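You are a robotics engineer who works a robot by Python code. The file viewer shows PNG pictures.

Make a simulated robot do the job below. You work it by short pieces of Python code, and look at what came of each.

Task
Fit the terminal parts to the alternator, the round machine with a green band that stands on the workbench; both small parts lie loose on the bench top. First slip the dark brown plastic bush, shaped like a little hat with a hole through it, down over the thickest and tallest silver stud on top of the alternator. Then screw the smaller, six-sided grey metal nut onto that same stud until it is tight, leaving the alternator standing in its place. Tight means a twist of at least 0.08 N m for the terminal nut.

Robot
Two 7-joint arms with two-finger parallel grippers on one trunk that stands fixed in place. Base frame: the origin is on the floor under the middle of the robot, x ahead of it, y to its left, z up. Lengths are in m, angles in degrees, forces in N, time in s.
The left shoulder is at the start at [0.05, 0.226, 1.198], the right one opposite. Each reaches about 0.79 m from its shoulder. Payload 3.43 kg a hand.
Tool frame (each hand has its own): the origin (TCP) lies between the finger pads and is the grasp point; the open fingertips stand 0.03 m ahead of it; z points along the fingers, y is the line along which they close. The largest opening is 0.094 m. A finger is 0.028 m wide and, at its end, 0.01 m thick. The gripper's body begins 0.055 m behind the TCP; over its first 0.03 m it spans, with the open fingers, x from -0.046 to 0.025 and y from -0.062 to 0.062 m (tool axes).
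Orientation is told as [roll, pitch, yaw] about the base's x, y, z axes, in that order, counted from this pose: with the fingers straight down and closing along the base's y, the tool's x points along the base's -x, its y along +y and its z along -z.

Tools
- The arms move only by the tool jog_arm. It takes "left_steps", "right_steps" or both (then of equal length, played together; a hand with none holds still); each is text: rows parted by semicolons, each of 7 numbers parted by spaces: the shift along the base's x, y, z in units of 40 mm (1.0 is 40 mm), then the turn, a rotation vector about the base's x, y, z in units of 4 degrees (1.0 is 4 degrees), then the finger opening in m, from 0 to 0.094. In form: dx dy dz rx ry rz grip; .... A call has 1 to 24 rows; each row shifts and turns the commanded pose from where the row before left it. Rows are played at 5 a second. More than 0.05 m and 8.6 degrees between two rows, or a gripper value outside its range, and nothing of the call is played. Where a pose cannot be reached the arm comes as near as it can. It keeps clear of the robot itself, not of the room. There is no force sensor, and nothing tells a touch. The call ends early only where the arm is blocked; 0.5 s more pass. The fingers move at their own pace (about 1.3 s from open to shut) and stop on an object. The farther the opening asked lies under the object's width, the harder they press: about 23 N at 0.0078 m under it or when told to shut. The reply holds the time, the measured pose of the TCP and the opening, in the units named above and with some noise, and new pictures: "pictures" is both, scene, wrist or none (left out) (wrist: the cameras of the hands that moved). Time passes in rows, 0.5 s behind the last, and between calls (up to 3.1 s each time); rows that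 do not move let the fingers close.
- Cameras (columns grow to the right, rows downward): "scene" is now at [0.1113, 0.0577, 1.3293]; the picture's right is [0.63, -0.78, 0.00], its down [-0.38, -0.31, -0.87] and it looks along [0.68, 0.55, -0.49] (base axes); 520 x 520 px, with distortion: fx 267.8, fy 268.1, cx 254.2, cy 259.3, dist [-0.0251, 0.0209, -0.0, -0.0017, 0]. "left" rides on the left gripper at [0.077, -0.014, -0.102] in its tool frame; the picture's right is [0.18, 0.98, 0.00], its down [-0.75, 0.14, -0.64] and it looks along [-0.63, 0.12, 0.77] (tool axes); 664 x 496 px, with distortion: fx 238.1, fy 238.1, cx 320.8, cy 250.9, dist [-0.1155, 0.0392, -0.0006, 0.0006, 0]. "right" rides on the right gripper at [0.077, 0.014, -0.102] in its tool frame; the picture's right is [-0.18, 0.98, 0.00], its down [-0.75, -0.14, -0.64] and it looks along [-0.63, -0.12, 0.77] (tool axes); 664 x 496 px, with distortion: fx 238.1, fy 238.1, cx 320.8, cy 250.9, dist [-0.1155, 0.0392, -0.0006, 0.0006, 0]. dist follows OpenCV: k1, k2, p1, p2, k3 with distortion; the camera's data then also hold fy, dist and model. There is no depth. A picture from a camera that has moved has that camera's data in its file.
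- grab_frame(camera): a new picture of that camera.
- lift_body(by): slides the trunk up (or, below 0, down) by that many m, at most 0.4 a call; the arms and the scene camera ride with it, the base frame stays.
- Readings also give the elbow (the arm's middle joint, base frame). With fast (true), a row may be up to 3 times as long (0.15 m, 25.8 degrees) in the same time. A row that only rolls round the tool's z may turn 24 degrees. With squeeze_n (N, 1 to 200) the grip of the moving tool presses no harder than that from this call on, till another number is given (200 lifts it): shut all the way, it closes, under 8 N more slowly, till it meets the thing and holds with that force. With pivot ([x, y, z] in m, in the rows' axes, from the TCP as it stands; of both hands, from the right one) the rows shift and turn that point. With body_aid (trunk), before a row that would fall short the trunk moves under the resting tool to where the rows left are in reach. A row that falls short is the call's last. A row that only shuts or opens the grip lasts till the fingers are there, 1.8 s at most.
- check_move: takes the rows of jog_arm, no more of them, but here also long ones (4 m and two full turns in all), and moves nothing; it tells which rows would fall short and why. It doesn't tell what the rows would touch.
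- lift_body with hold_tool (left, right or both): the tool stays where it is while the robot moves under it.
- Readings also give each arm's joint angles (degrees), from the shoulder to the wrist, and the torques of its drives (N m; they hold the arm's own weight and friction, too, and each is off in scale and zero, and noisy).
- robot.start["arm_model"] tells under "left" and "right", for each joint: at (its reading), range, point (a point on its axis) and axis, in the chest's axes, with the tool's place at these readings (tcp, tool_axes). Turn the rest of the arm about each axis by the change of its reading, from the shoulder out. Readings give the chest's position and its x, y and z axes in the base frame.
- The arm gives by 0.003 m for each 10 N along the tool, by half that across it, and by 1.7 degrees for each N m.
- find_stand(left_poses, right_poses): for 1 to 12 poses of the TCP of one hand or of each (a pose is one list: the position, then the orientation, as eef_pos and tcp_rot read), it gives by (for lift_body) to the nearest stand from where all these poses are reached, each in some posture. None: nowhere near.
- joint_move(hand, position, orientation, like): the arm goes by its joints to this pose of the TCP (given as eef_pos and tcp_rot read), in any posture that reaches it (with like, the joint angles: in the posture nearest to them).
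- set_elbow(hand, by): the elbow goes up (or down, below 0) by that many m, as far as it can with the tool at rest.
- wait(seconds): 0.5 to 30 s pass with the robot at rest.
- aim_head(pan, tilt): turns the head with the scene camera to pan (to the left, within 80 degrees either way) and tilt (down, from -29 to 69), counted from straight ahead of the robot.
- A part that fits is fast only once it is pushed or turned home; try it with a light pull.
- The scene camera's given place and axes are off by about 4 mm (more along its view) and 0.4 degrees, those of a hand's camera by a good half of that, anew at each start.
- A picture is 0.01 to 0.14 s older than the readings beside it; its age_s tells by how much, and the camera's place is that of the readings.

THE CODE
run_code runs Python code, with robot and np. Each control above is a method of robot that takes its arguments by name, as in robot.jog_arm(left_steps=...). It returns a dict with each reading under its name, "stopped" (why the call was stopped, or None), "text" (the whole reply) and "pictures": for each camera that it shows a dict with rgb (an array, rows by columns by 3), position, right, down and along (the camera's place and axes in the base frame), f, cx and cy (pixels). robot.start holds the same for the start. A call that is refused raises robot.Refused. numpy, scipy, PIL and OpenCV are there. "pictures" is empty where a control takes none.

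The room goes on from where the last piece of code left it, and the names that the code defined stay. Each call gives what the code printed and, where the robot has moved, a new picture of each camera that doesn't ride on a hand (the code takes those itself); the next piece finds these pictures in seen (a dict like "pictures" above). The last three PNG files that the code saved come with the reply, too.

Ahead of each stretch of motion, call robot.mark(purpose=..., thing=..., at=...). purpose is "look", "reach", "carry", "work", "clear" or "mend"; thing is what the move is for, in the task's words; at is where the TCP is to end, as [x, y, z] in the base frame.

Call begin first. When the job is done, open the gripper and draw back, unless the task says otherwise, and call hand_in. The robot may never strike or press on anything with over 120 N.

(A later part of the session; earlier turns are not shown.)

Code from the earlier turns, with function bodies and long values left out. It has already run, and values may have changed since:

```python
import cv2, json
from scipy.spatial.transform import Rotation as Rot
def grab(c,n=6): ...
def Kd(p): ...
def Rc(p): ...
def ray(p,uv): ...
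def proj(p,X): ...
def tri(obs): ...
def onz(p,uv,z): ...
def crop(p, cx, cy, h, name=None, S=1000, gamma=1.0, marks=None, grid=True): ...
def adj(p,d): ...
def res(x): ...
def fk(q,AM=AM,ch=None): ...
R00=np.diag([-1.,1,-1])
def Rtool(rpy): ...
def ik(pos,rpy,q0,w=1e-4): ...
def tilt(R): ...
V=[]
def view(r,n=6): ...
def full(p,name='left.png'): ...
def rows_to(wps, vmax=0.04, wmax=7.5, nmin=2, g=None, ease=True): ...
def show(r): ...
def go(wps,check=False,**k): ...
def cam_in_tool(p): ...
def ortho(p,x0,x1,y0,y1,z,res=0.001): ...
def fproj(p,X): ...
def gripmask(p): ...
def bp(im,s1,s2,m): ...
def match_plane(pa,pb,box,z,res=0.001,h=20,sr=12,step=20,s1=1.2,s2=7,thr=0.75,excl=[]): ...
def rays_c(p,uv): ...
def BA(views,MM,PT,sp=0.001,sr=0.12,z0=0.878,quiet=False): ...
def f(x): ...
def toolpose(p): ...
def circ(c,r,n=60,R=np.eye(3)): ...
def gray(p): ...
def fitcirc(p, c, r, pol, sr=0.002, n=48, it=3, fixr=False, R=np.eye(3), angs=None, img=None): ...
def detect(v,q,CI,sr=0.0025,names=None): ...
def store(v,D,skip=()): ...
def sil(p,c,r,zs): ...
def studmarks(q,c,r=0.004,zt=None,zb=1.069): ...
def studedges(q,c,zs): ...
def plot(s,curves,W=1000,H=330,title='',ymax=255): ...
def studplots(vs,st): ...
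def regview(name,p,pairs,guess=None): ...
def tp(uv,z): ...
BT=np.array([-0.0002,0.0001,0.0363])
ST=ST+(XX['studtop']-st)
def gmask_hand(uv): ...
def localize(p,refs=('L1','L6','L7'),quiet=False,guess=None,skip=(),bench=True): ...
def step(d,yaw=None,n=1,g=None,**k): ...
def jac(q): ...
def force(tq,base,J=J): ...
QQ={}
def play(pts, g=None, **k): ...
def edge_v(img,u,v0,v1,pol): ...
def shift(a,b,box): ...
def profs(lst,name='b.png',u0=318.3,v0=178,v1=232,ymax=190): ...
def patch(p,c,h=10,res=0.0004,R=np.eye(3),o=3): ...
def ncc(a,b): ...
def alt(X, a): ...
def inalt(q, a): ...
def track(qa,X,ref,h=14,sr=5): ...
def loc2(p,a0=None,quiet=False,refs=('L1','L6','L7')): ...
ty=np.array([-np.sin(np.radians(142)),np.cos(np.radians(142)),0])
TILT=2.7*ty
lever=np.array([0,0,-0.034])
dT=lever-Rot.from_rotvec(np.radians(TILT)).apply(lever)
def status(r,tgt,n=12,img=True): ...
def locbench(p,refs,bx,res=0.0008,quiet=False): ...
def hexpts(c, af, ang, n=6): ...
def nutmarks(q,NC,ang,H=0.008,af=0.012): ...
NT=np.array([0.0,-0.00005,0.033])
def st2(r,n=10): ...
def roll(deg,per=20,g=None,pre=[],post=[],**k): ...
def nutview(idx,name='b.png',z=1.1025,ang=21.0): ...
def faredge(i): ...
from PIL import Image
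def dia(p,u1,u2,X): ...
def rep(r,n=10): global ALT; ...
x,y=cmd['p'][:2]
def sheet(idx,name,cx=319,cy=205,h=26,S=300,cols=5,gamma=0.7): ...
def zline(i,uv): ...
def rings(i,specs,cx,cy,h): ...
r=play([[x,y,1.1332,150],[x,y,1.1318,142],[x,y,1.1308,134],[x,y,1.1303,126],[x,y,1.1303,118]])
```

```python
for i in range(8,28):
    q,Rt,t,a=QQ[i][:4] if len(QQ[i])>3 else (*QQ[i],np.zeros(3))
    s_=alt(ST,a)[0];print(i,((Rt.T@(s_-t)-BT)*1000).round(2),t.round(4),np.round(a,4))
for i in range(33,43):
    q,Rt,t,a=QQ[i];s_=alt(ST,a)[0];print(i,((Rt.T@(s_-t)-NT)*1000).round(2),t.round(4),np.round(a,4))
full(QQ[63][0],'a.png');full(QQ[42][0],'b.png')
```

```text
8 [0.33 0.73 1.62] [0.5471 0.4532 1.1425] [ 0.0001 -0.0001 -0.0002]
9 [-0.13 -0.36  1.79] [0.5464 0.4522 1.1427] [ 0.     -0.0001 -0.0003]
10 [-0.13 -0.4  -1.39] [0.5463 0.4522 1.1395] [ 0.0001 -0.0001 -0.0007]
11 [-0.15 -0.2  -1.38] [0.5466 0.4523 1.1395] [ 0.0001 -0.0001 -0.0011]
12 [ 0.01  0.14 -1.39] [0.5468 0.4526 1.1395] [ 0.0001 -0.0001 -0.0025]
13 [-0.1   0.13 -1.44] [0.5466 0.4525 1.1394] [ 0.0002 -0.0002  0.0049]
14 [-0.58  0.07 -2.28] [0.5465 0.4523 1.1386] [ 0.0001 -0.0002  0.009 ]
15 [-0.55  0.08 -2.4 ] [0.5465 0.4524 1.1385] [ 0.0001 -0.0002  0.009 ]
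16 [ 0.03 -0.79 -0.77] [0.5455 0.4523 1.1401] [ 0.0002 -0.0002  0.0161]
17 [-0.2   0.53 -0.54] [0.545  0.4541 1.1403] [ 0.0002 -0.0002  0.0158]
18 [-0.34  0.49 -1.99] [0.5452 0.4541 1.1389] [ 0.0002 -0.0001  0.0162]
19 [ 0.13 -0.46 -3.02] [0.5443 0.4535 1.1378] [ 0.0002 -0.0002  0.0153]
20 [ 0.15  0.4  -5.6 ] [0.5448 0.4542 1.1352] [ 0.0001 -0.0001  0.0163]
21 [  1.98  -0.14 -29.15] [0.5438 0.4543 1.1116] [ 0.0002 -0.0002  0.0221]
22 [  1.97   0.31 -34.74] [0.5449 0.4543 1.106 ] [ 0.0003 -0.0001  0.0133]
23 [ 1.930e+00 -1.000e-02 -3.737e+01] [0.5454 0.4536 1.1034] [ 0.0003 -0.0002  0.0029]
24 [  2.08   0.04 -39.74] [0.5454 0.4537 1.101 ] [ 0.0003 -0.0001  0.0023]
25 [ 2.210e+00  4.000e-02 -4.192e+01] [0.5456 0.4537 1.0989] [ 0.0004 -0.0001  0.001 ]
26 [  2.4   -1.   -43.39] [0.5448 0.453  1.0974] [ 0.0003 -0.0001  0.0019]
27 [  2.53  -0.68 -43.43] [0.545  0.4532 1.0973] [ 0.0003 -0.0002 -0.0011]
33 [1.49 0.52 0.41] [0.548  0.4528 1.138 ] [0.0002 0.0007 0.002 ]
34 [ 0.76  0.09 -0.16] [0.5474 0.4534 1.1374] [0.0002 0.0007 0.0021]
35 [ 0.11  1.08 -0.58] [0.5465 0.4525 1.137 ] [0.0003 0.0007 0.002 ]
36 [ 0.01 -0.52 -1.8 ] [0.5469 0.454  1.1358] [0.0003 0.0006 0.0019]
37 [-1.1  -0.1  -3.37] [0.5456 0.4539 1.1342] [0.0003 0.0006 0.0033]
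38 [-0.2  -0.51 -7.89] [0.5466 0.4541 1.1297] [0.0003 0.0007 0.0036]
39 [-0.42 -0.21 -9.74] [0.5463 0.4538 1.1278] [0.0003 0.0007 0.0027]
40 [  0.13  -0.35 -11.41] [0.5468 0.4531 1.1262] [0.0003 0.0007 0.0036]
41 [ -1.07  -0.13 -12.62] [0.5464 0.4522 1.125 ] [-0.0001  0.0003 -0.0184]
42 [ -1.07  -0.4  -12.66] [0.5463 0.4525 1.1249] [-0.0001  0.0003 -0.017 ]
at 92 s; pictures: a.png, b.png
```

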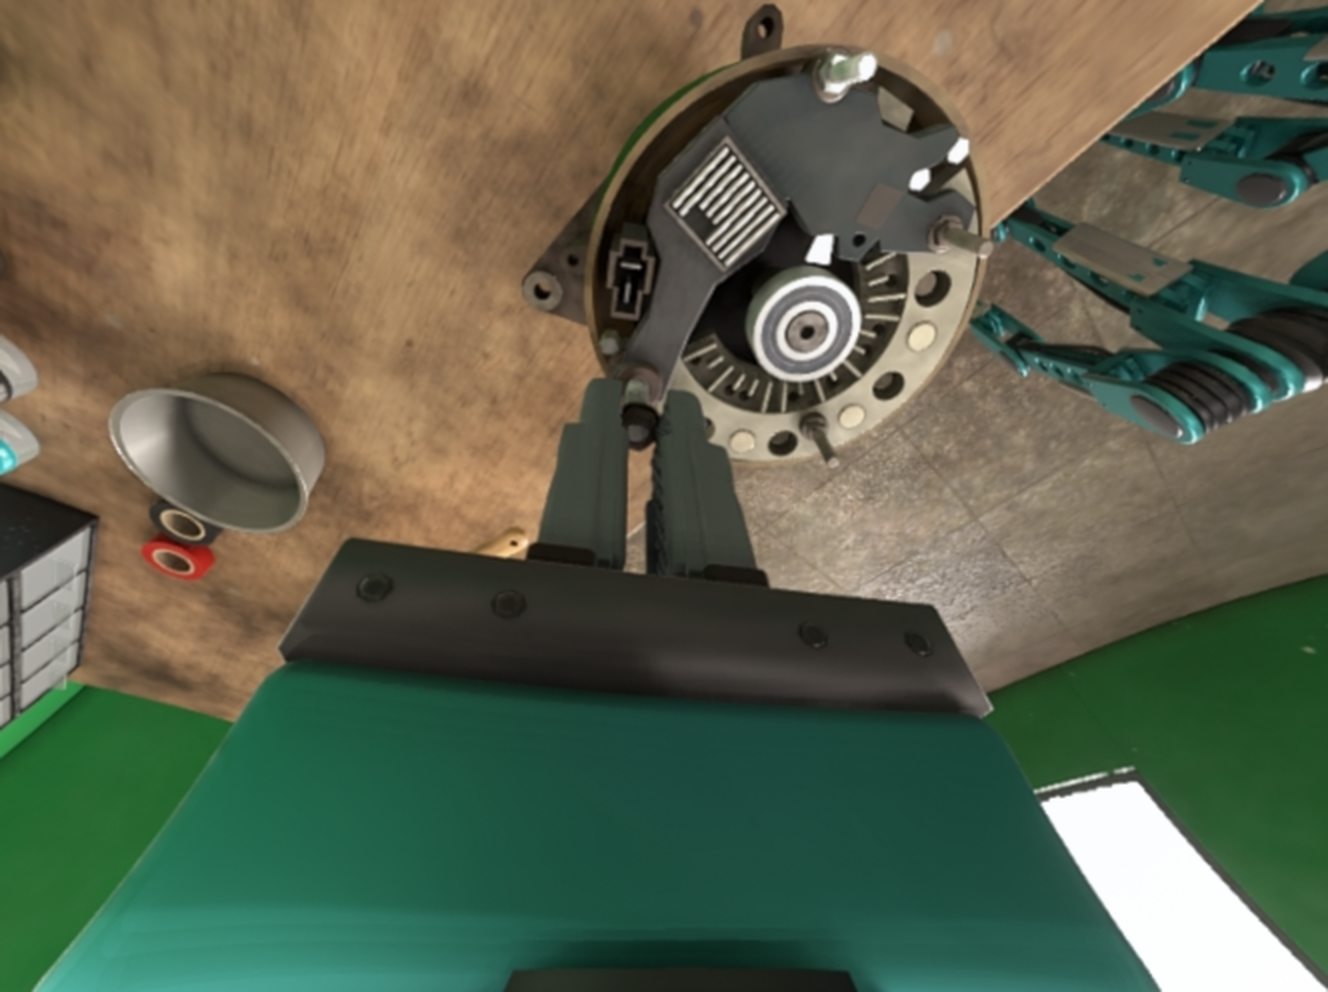

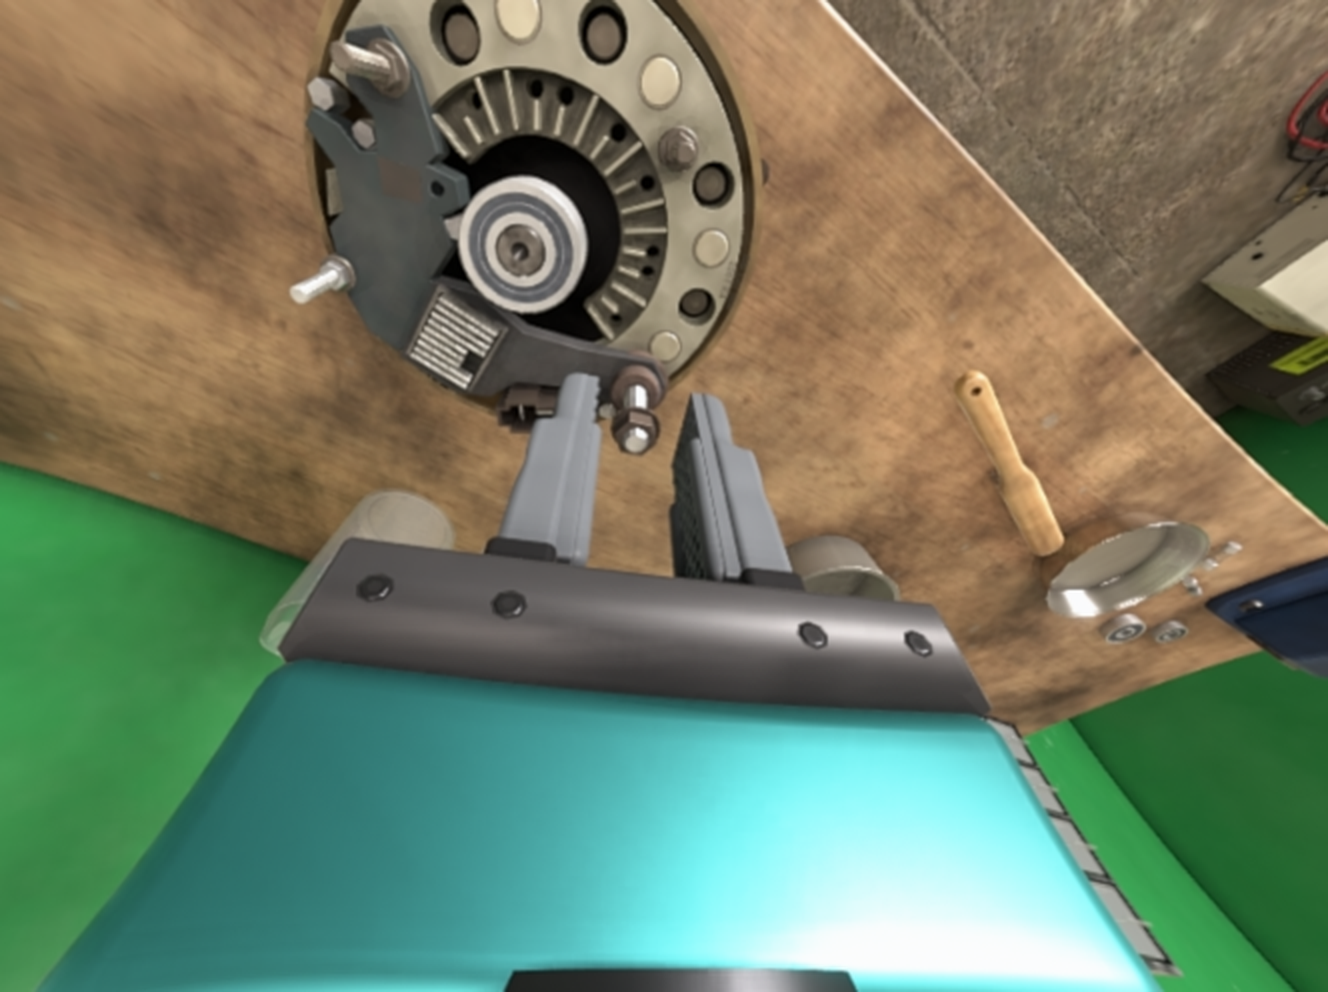

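```python
for i in range(7,28):
    q,Rt,t,a=QQ[i]
    s_=alt(ST,a)[0];bb=t+Rt@BT
    print(i,'tilt xyz',Rot.from_matrix(Rt@R00).as_euler('xyz',degrees=True).round(2),'stud-bushbottom (tool axes, horiz)',((Rt.T@np.r_[(s_-bb)[:2],0])*1000).round(2)[:2],'zb',bb[2].round(4))
print(TILT,lever,dT,ty)
sheet([5,6,7,8,10,13,14,15,16,17,18,19],'a.png',cx=319,cy=207,h=20,S=375,cols=4,gamma=0.55)
sheet([20,21,22,23,24,25,26,27],'b.png',cx=319,cy=203,h=26,S=375,cols=4,gamma=0.55)
print(list(V[10].keys()))
```

```text
Traceback (most recent call last):
  File "code107", line 2, in <module>
    q,Rt,t,a=QQ[i]
    ^^^^^^^^
ValueError: not enough values to unpack (expected 4, got 3)
at 92 s; pictures: none, as the robot has not moved
```

```python
for i in range(8,28):
    q,Rt,t,a=QQ[i]
    s_=alt(ST,a)[0];bb=t+Rt@BT
    print(i,'tilt xyz',Rot.from_matrix(Rt@R00).as_euler('xyz',degrees=True).round(2),'stud-bushbottom (tool axes, horiz)',((Rt.T@np.r_[(s_-bb)[:2],0])*1000).round(2)[:2],'zb',bb[2].round(4))
print(TILT,lever,dT,ty)
sheet([5,6,7,8,10,13,14,15,16,17,18,19],'a.png',cx=319,cy=207,h=20,S=375,cols=4,gamma=0.55)
sheet([20,21,22,23,24,25,26,27],'b.png',cx=319,cy=203,h=26,S=375,cols=4,gamma=0.55)
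print(list(V[10].keys()))
```

```text
8 tilt xyz [-3.0000e-02  2.5000e-01  1.2004e+02] stud-bushbottom (tool axes, horiz) [0.34 0.73] zb 1.1062
9 tilt xyz [-7.0e-02  2.4e-01  1.2e+02] stud-bushbottom (tool axes, horiz) [-0.12 -0.37] zb 1.1064
10 tilt xyz [ -0.22   0.25 120.01] stud-bushbottom (tool axes, horiz) [-0.14 -0.4 ] zb 1.1032
11 tilt xyz [-9.0000e-02  2.8000e-01  1.2001e+02] stud-bushbottom (tool axes, horiz) [-0.16 -0.2 ] zb 1.1032
12 tilt xyz [-1.1000e-01  4.7000e-01  1.3413e+02] stud-bushbottom (tool axes, horiz) [-0.    0.14] zb 1.1032
13 tilt xyz [ -0.19   0.26 141.9 ] stud-bushbottom (tool axes, horiz) [-0.11  0.14] zb 1.1031
14 tilt xyz [ -0.34   0.48 142.06] stud-bushbottom (tool axes, horiz) [-0.6   0.08] zb 1.1023
15 tilt xyz [ -0.29   0.53 142.02] stud-bushbottom (tool axes, horiz) [-0.57  0.09] zb 1.1022
16 tilt xyz [8.0000e-02 1.8000e-01 1.4199e+02] stud-bushbottom (tool axes, horiz) [ 0.03 -0.79] zb 1.1038
17 tilt xyz [-1.2000e-01  2.9700e+00  1.4209e+02] stud-bushbottom (tool axes, horiz) [-0.23  0.53] zb 1.104
18 tilt xyz [-1.4000e-01  2.9400e+00  1.4207e+02] stud-bushbottom (tool axes, horiz) [-0.44  0.49] zb 1.1026
19 tilt xyz [-1.3000e-01  2.9100e+00  1.4207e+02] stud-bushbottom (tool axes, horiz) [-0.03 -0.45] zb 1.1015
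20 tilt xyz [-8.000e-02  2.920e+00  1.421e+02] stud-bushbottom (tool axes, horiz) [-0.13  0.41] zb 1.099
21 tilt xyz [ -0.15   2.91 142.07] stud-bushbottom (tool axes, horiz) [ 0.5  -0.06] zb 1.0754
22 tilt xyz [-1.0000e-01  2.8900e+00  1.4207e+02] stud-bushbottom (tool axes, horiz) [0.21 0.37] zb 1.0698
23 tilt xyz [-1.2000e-01  2.9000e+00  1.4207e+02] stud-bushbottom (tool axes, horiz) [0.04 0.07] zb 1.0671
24 tilt xyz [-1.4000e-01  2.9300e+00  1.4208e+02] stud-bushbottom (tool axes, horiz) [0.04 0.14] zb 1.0648
25 tilt xyz [-1.3000e-01  2.9100e+00  1.4207e+02] stud-bushbottom (tool axes, horiz) [0.08 0.13] zb 1.0626
26 tilt xyz [ -0.18   2.94 142.05] stud-bushbottom (tool axes, horiz) [ 0.18 -0.87] zb 1.0611
27 tilt xyz [-1.1000e-01  3.0700e+00  1.4206e+02] stud-bushbottom (tool axes, horiz) [ 0.2 -0.6] zb 1.0611
[-1.66228598 -2.12762903  0.        ] [ 0.     0.    -0.034] [-1.26209325e-03  9.86055316e-04 -3.77442513e-05] [-0.61566148 -0.78801075  0.        ]
['position', 'right', 'down', 'along', 'f', 'cx', 'cy', 'fy', 'dist', 'model', 'age_s', 'rgb', 'tcp', 'rpy', 'w', 'g', 'lg']
at 92 s; pictures: a.png, b.png
```

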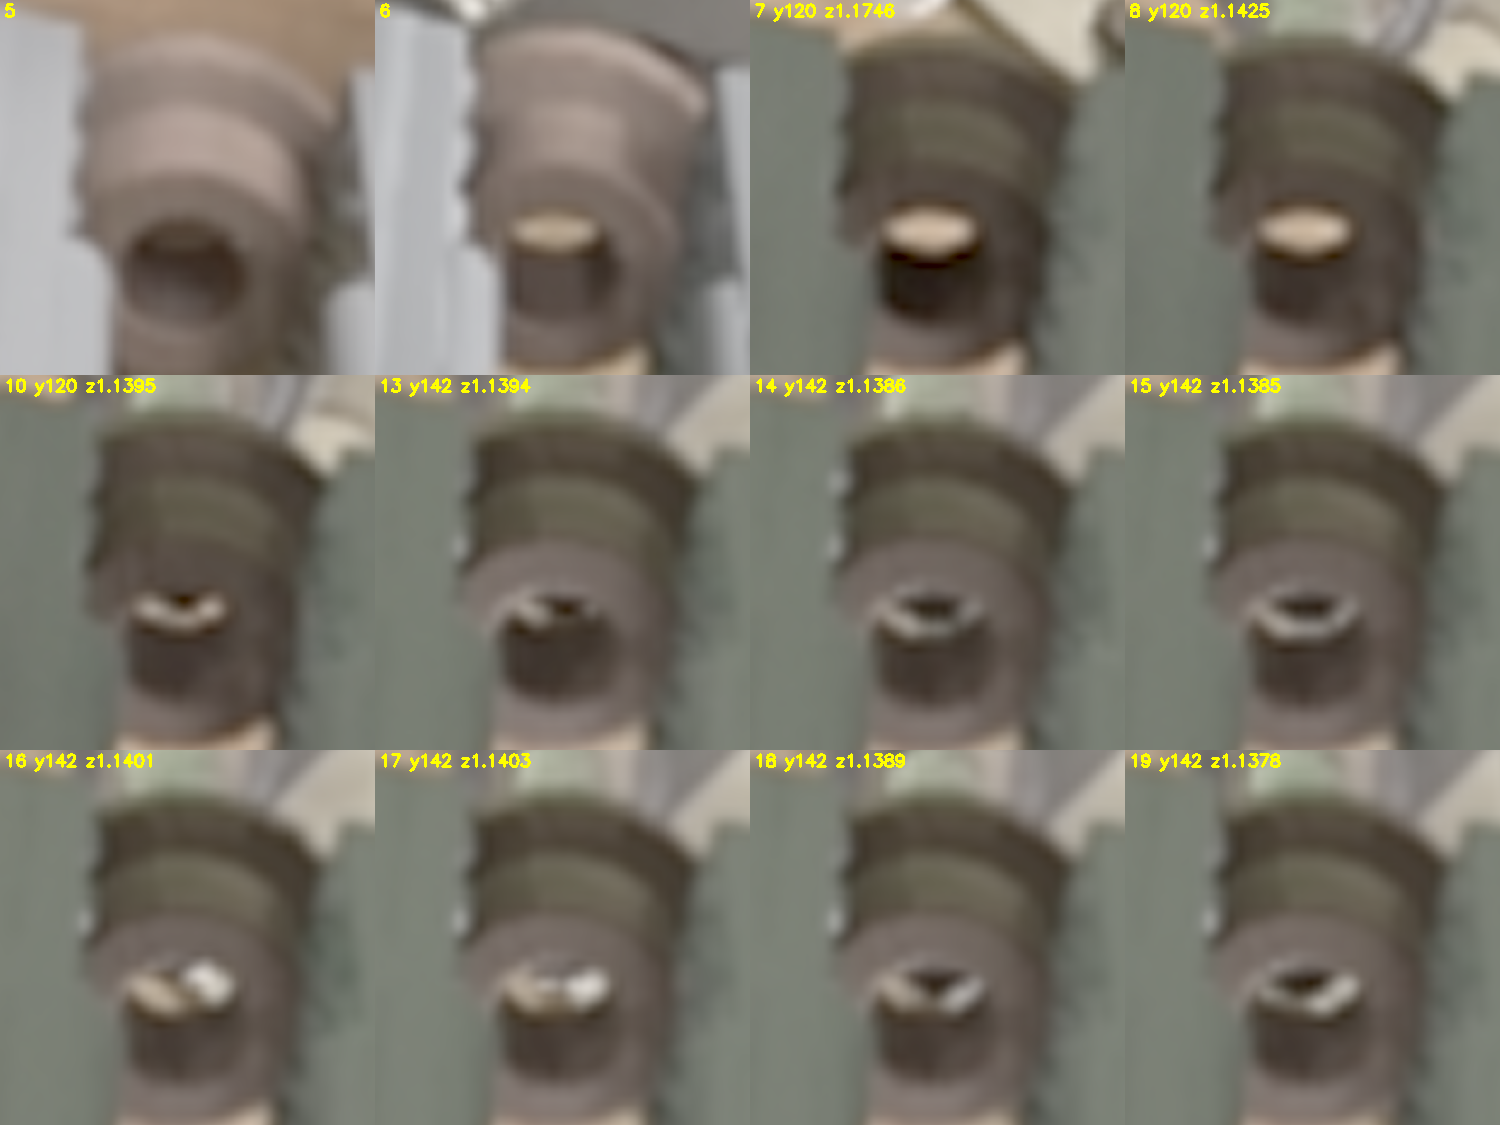

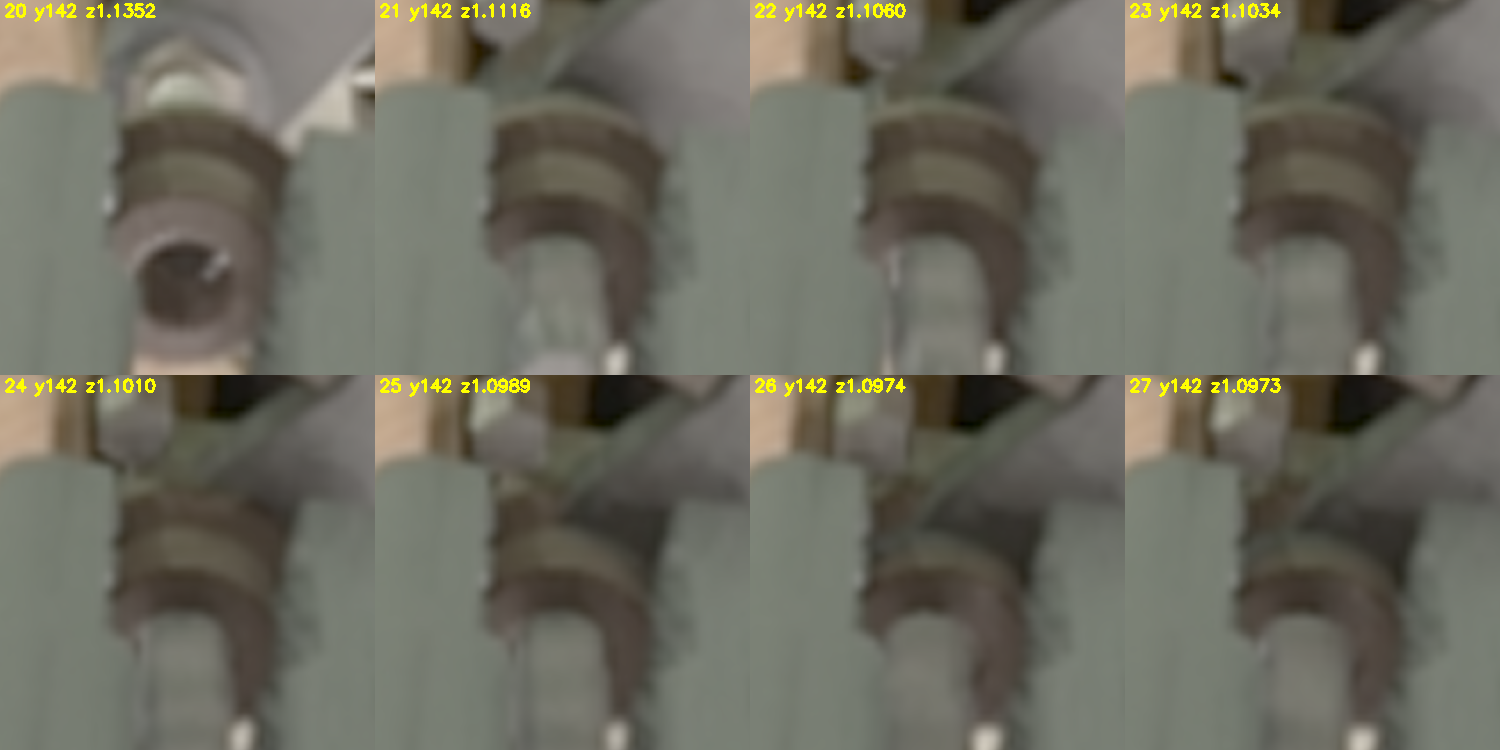

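```python
def hat(i,zt,rc=0.0085,rb=0.0119,hc=0.009,hb=0.0027,dxy=(0,0),cx=319,cy=205,h=22,S=500,gamma=0.6,centre=None):
    q,Rt,t,a=QQ[i];s_=alt(ST,a)[0] if centre is None else centre
    c_=lambda z:np.array([s_[0]+dxy[0],s_[1]+dxy[1],z])
    mk=np.vstack([fproj(q,circ(c_(z),r,n)) for z,r,n in [(zt,0.004,16),(zt,rc,30),(zt-hc,rc,30),(zt-hc-hb,rb,40)]])
    im=crop(q,cx,cy,h,S=S,gamma=gamma,marks=mk);cv2.putText(im,'%d zt %.4f'%(i,zt),(150,490),0,0.6,(255,255,0),2);return im
Image.fromarray(np.vstack([np.hstack([hat(i,1.0753) for i in (25,26,27)]),np.hstack([hat(i,1.0753) for i in (43,44,50)])])).save('a.png')
Image.fromarray(np.vstack([np.hstack([hat(i,1.0753,cy=185) for i in (39,42,56)]),np.hstack([hat(28,1.0753,cy=165),hat(51,1.0753,cy=185),hat(66,1.0753,cy=185)])])).save('b.png')
```

```text
at 92 s; pictures: a.png, b.png
```

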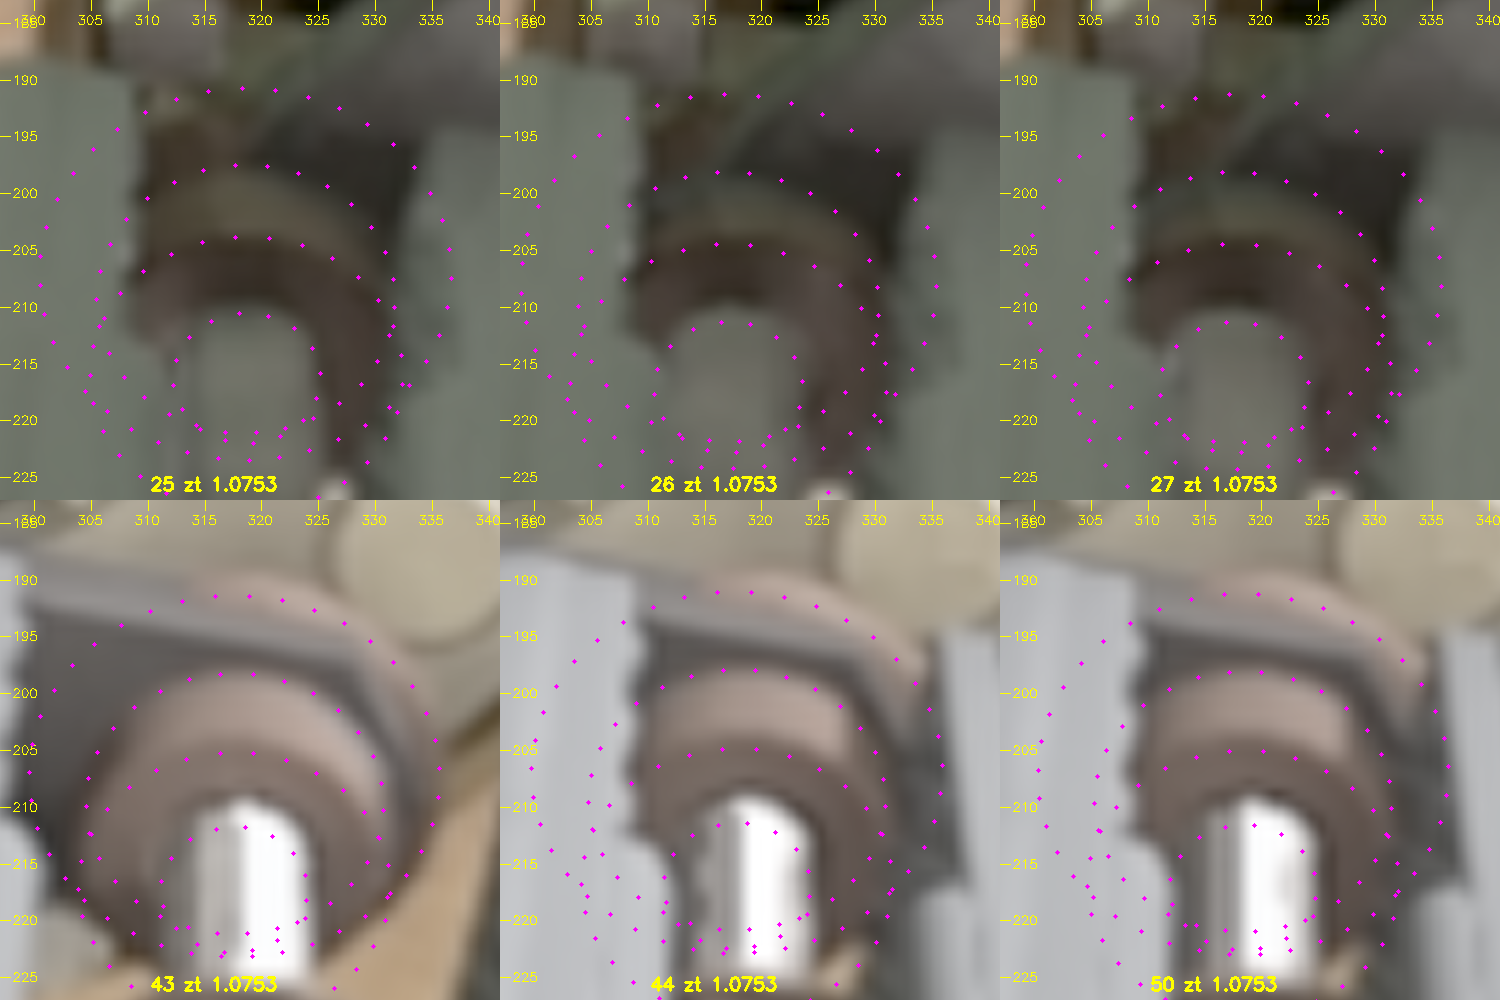

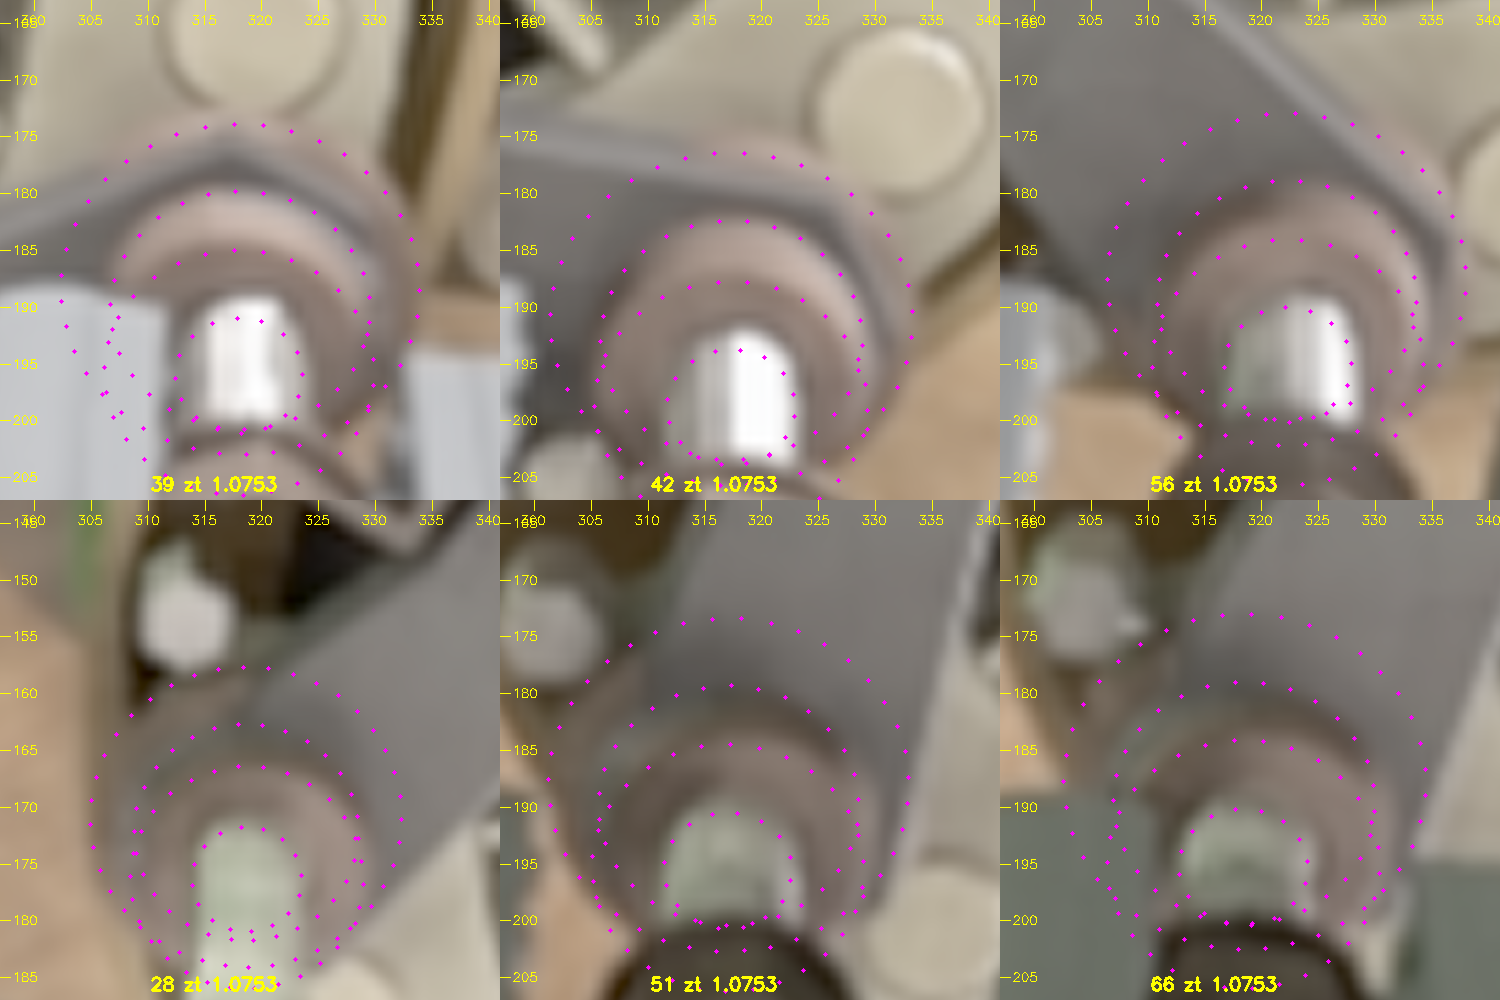

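```python
robot.mark(purpose='mend',thing='bush',at=[0.5466,0.4541,1.1028])
x2,y2=0.5465,0.4541
r=play([[x,y,1.1303,118],[0.5457,0.4545,1.127,123],[x2,y2,1.119,130],[x2,y2,1.110,137],[x2,y2,1.1045,141],[x2,y2,1.1028,142]],g=0.025)
err=rep(r)
base5=np.array(r['left_joint torques'])
Image.fromarray(hat(len(V)-1,1.0743,h=36,cy=212,S=1000)).save('b.png')
```

```text
t 93.5 None pos [0.5458, 0.4545, 1.1021] rot [0.1, 0.1, 141.7] w 0.0247 
 q [109.2, 49.3, -108.2, 52.3, -77.8, 94.9, -36.7] 
 tq [11.09, -1.54, 5.78, -0.82, 0.03, -0.07, 0.04] elbow [0.253, 0.4458, 1.2615] cmd [0.5465 0.4541 1.1028] 142.0
loc 12 259 rms 0.36 alt mm,deg [ 0.35 -0.18] 1.08 tool [0.5453 0.453  1.0984] [  0.31   0.28 141.88]
67 stud in tool mm [ 0.48 -0.22 -6.2 ] move needed mm [ 0.46  0.12 39.2 ] F [ 0.09  0.14 -1.08]
F [-0.4  -0.15 -0.56] edge 42.5 J7 0.04 w 0.0247
at 93 s; pictures: scene, a.png, b.png
```

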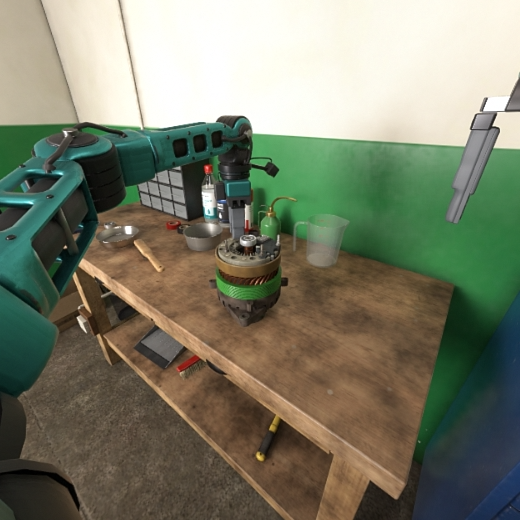

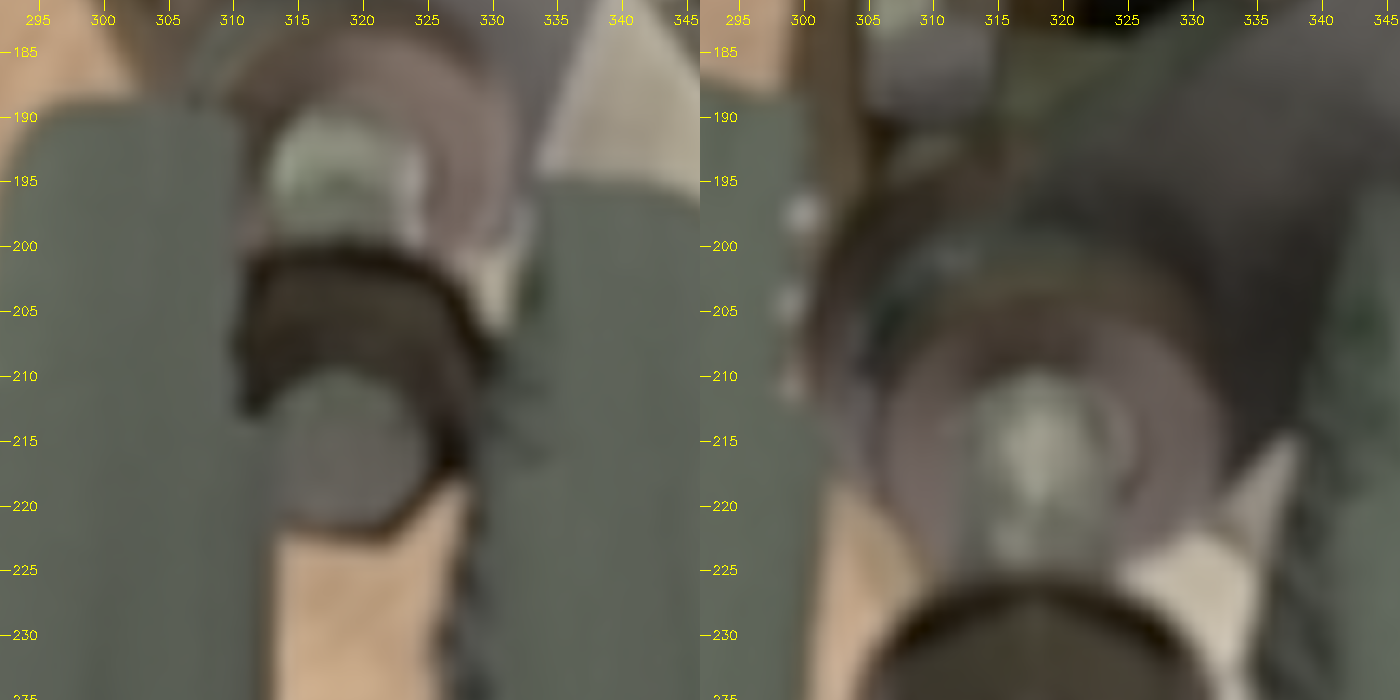

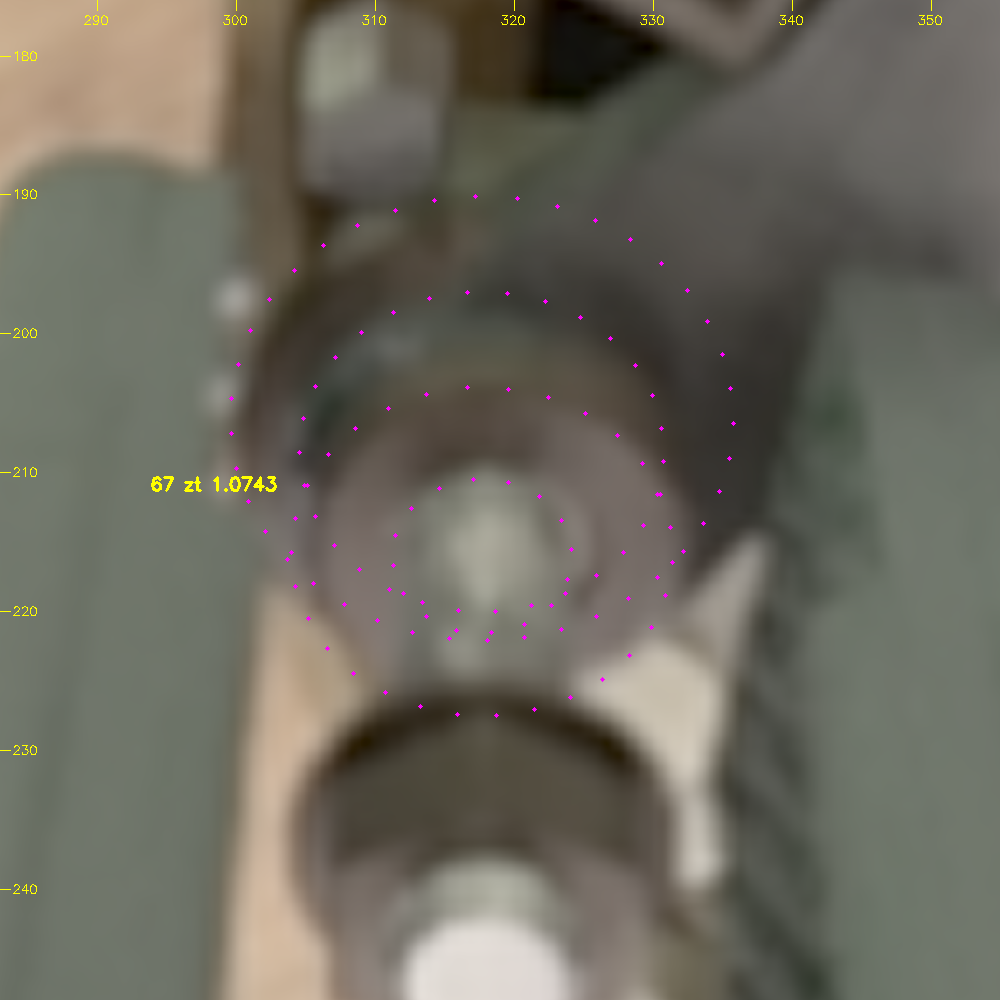

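```python
x2+=0.0003
r=play([[x2,y2,1.1044,142],[x2,y2,1.1044,142],[x2,y2,1.1020,142],[x2,y2,1.0995,142]],g=[0.025,0,0,0])
err=rep(r);print('Fz',force(r['left_joint torques'],base5,jac(r['left_joint angles']))[0])
Image.fromarray(np.hstack([hat(67,1.0743,h=30,cy=212,S=750),hat(len(V)-1,1.0743,h=30,cy=212,S=750)])).save('a.png')
```

```text
t 94.8 None pos [0.5453, 0.4553, 1.104] rot [0.1, 0.3, 142.1] w 0.0146 
 q [109.3, 49.1, -108.1, 52.2, -77.9, 94.9, -36.2] 
 tq [7.42, -1.14, 3.77, -0.46, 0.22, 0.09, -0.05] elbow [0.2524, 0.4414, 1.2631] cmd [0.5468 0.4541 1.0995] 142.0
loc 12 273 rms 0.28 alt mm,deg [ 0.32 -0.17] 1.09 tool [0.546  0.4521 1.1007] [1.0000e-01 4.1000e-01 1.4236e+02]
68 stud in tool mm [-0.66 -0.54 -3.84] move needed mm [-0.39  1.   36.83] F [0.82 0.77 6.59]
F [0.34 0.48 7.11] edge 53.3 J7 -0.05 w 0.0146
Fz [0.73 0.63 7.67]
at 95 s; pictures: scene, a.png
```

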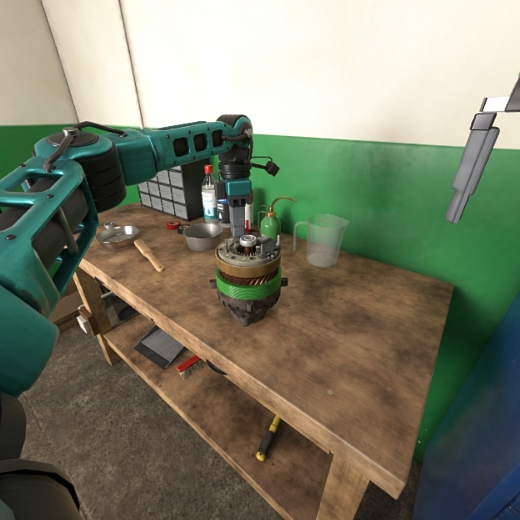

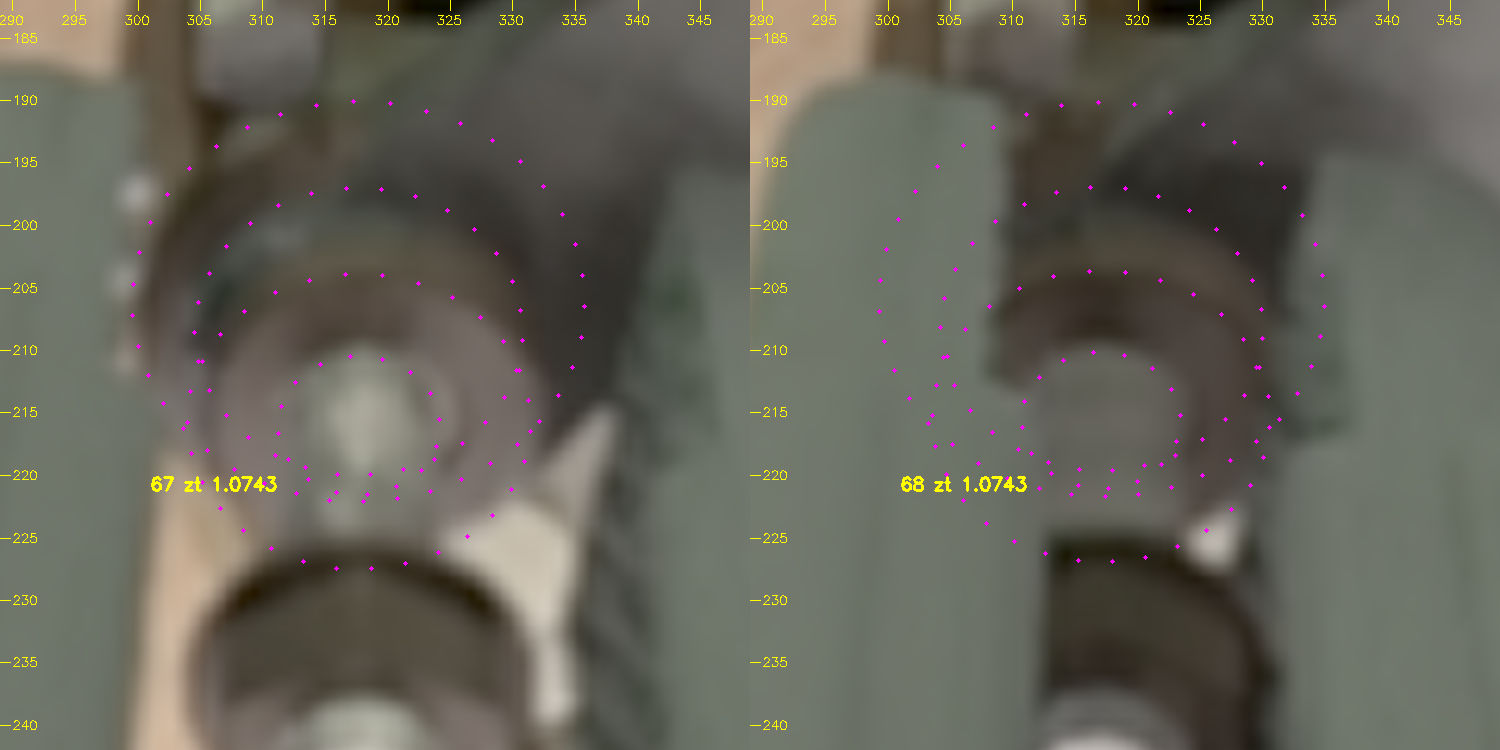

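```python
print([ (i,V[i]['w']) for i in (5,8,26,44,45,50)])
r=play([[x2,y2,1.0965,142]])
err=rep(r);print('Fz',force(r['left_joint torques'],base5,jac(r['left_joint angles']))[0])
r=play([[x2,y2,1.1020,142],[x2,y2,1.1062,142]])
err=rep(r);print('Fz',force(r['left_joint torques'],base5,jac(r['left_joint angles']))[0])
Image.fromarray(np.hstack([hat(len(V)-2,1.0743,h=30,cy=212,S=750),hat(len(V)-1,1.0743,h=30,cy=212,S=750)])).save('a.png')
```

```text
[(5, 0.0163), (8, 0.0147), (26, 0.0147), (44, 0.015), (45, 0.015), (50, 0.015)]
t 95.4 None pos [0.5452, 0.4553, 1.104] rot [0.0, 0.3, 142.1] w 0.0146 
 q [109.2, 49.2, -108.1, 52.2, -78.0, 94.8, -36.2] 
 tq [4.72, -1.87, 2.23, 0.51, 0.73, -0.12, 0.06] elbow [0.2524, 0.4414, 1.2631] cmd [0.5468 0.4541 1.0965] 142.0
loc 12 270 rms 0.28 alt mm,deg [ 0.33 -0.17] 1.15 tool [0.5459 0.4521 1.1007] [-5.0000e-02  5.0000e-01  1.4238e+02]
69 stud in tool mm [-0.62 -0.61 -3.89] move needed mm [-0.42  0.99 36.89] F [-0.02  2.97 13.76]
F [-0.51  2.68 14.29] edge 37.0 J7 0.06 w 0.0146
Fz [-0.11  2.82 14.85]
t 96.2 None pos [0.5461, 0.453, 1.1059] rot [0.2, 0.1, 142.1] w 0.0146 
 q [109.5, 48.9, -107.9, 51.8, -77.9, 95.5, -36.4] 
 tq [10.78, -2.32, 5.58, -0.84, 0.02, -0.03, 0.0] elbow [0.2537, 0.4424, 1.2636] cmd [0.5468 0.4541 1.1062] 142.0
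loc 12 273 rms 0.24 alt mm,deg [ 0.36 -0.22] 1.22 tool [0.546  0.4521 1.1026] [  0.31   0.29 142.36]
70 stud in tool mm [-0.74 -0.5  -1.99] move needed mm [-0.34  1.06 34.98] F [ 0.21  0.18 -0.55]
F [-0.28 -0.11 -0.04] edge 10.4 J7 0.0 w 0.0146
Fz [0.12 0.04 0.53]
at 96 s; pictures: scene, a.png
```

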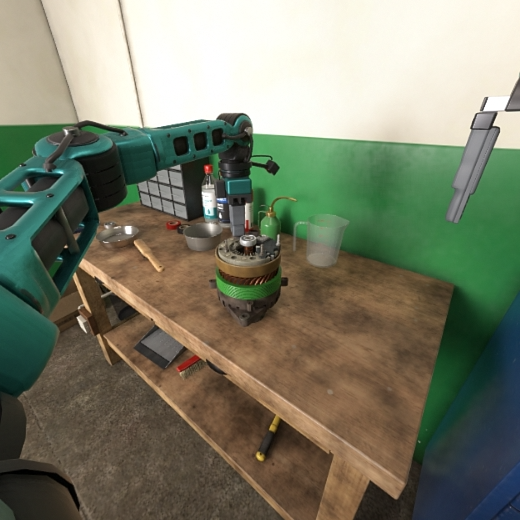

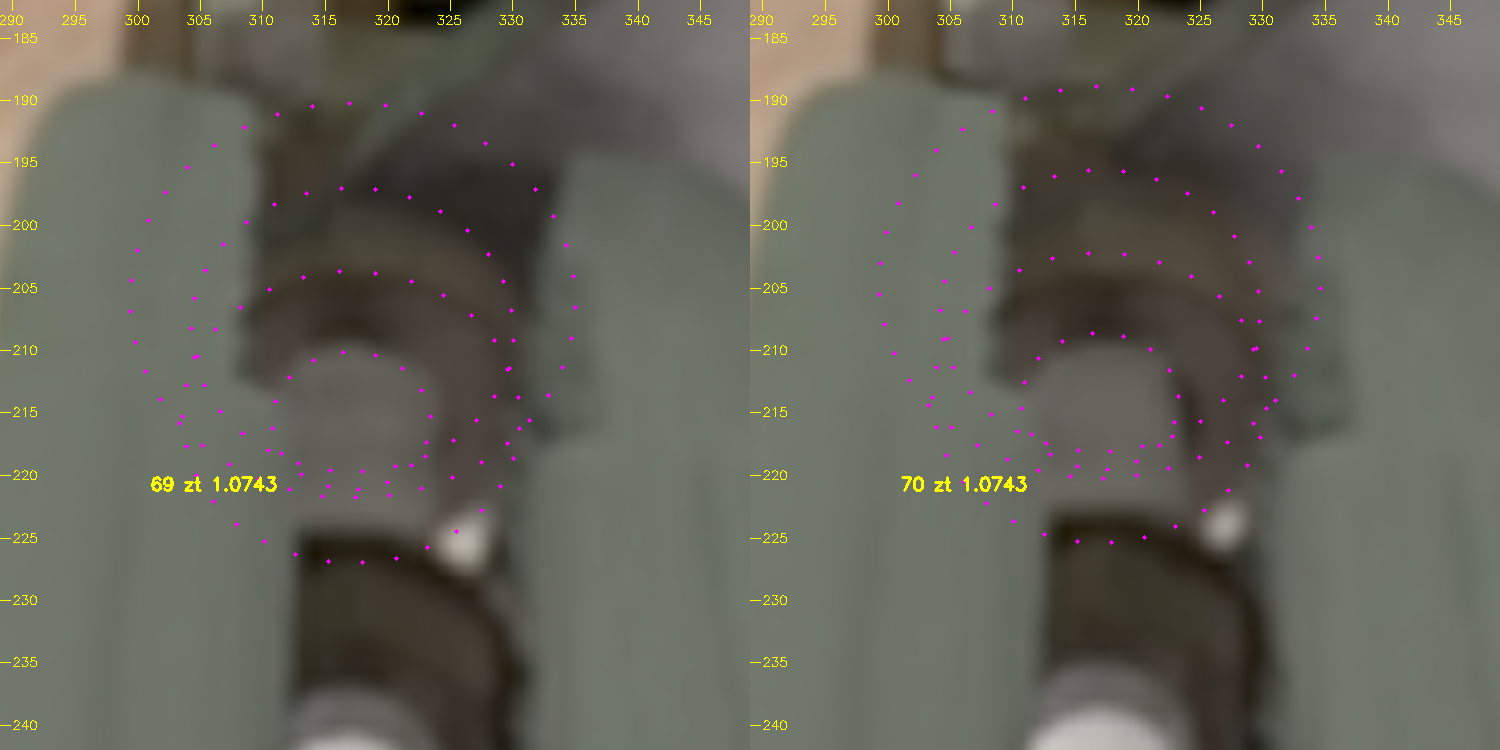

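```python
def nutv(i,angs,z=1.1022,af=0.0112,name='b.png'):
    q,Rt,t,a=QQ[i];s_=alt(ST,a)[0];ims=[]
    im0=ortho(q,s_[0]-0.012,s_[0]+0.012,s_[1]-0.012,s_[1]+0.012,z,0.00005)[0][:480,:480]
    im0=(np.clip(im0/220,0,1)**0.5*255).astype(np.uint8)
    for ang in angs:
        im=im0.copy()
        for P_ in hexpts([0,0,0],af,ang,4): cv2.circle(im,(int(240+P_[1]/0.00005),int(240+P_[0]/0.00005)),2,(255,0,255),-1)
        cv2.putText(im,str(ang),(5,20),0,0.7,(255,255,0),2);ims.append(im)
    Image.fromarray(np.hstack(ims)).save(name)
nutv(67,[52,60,68])
nutv(57,[17,24.5,32],name='c.png')
crop(QQ[67][0],318,242,22,'a.png',S=900,gamma=0.55);
```

```text
at 96 s; pictures: b.png, c.png, a.png
```

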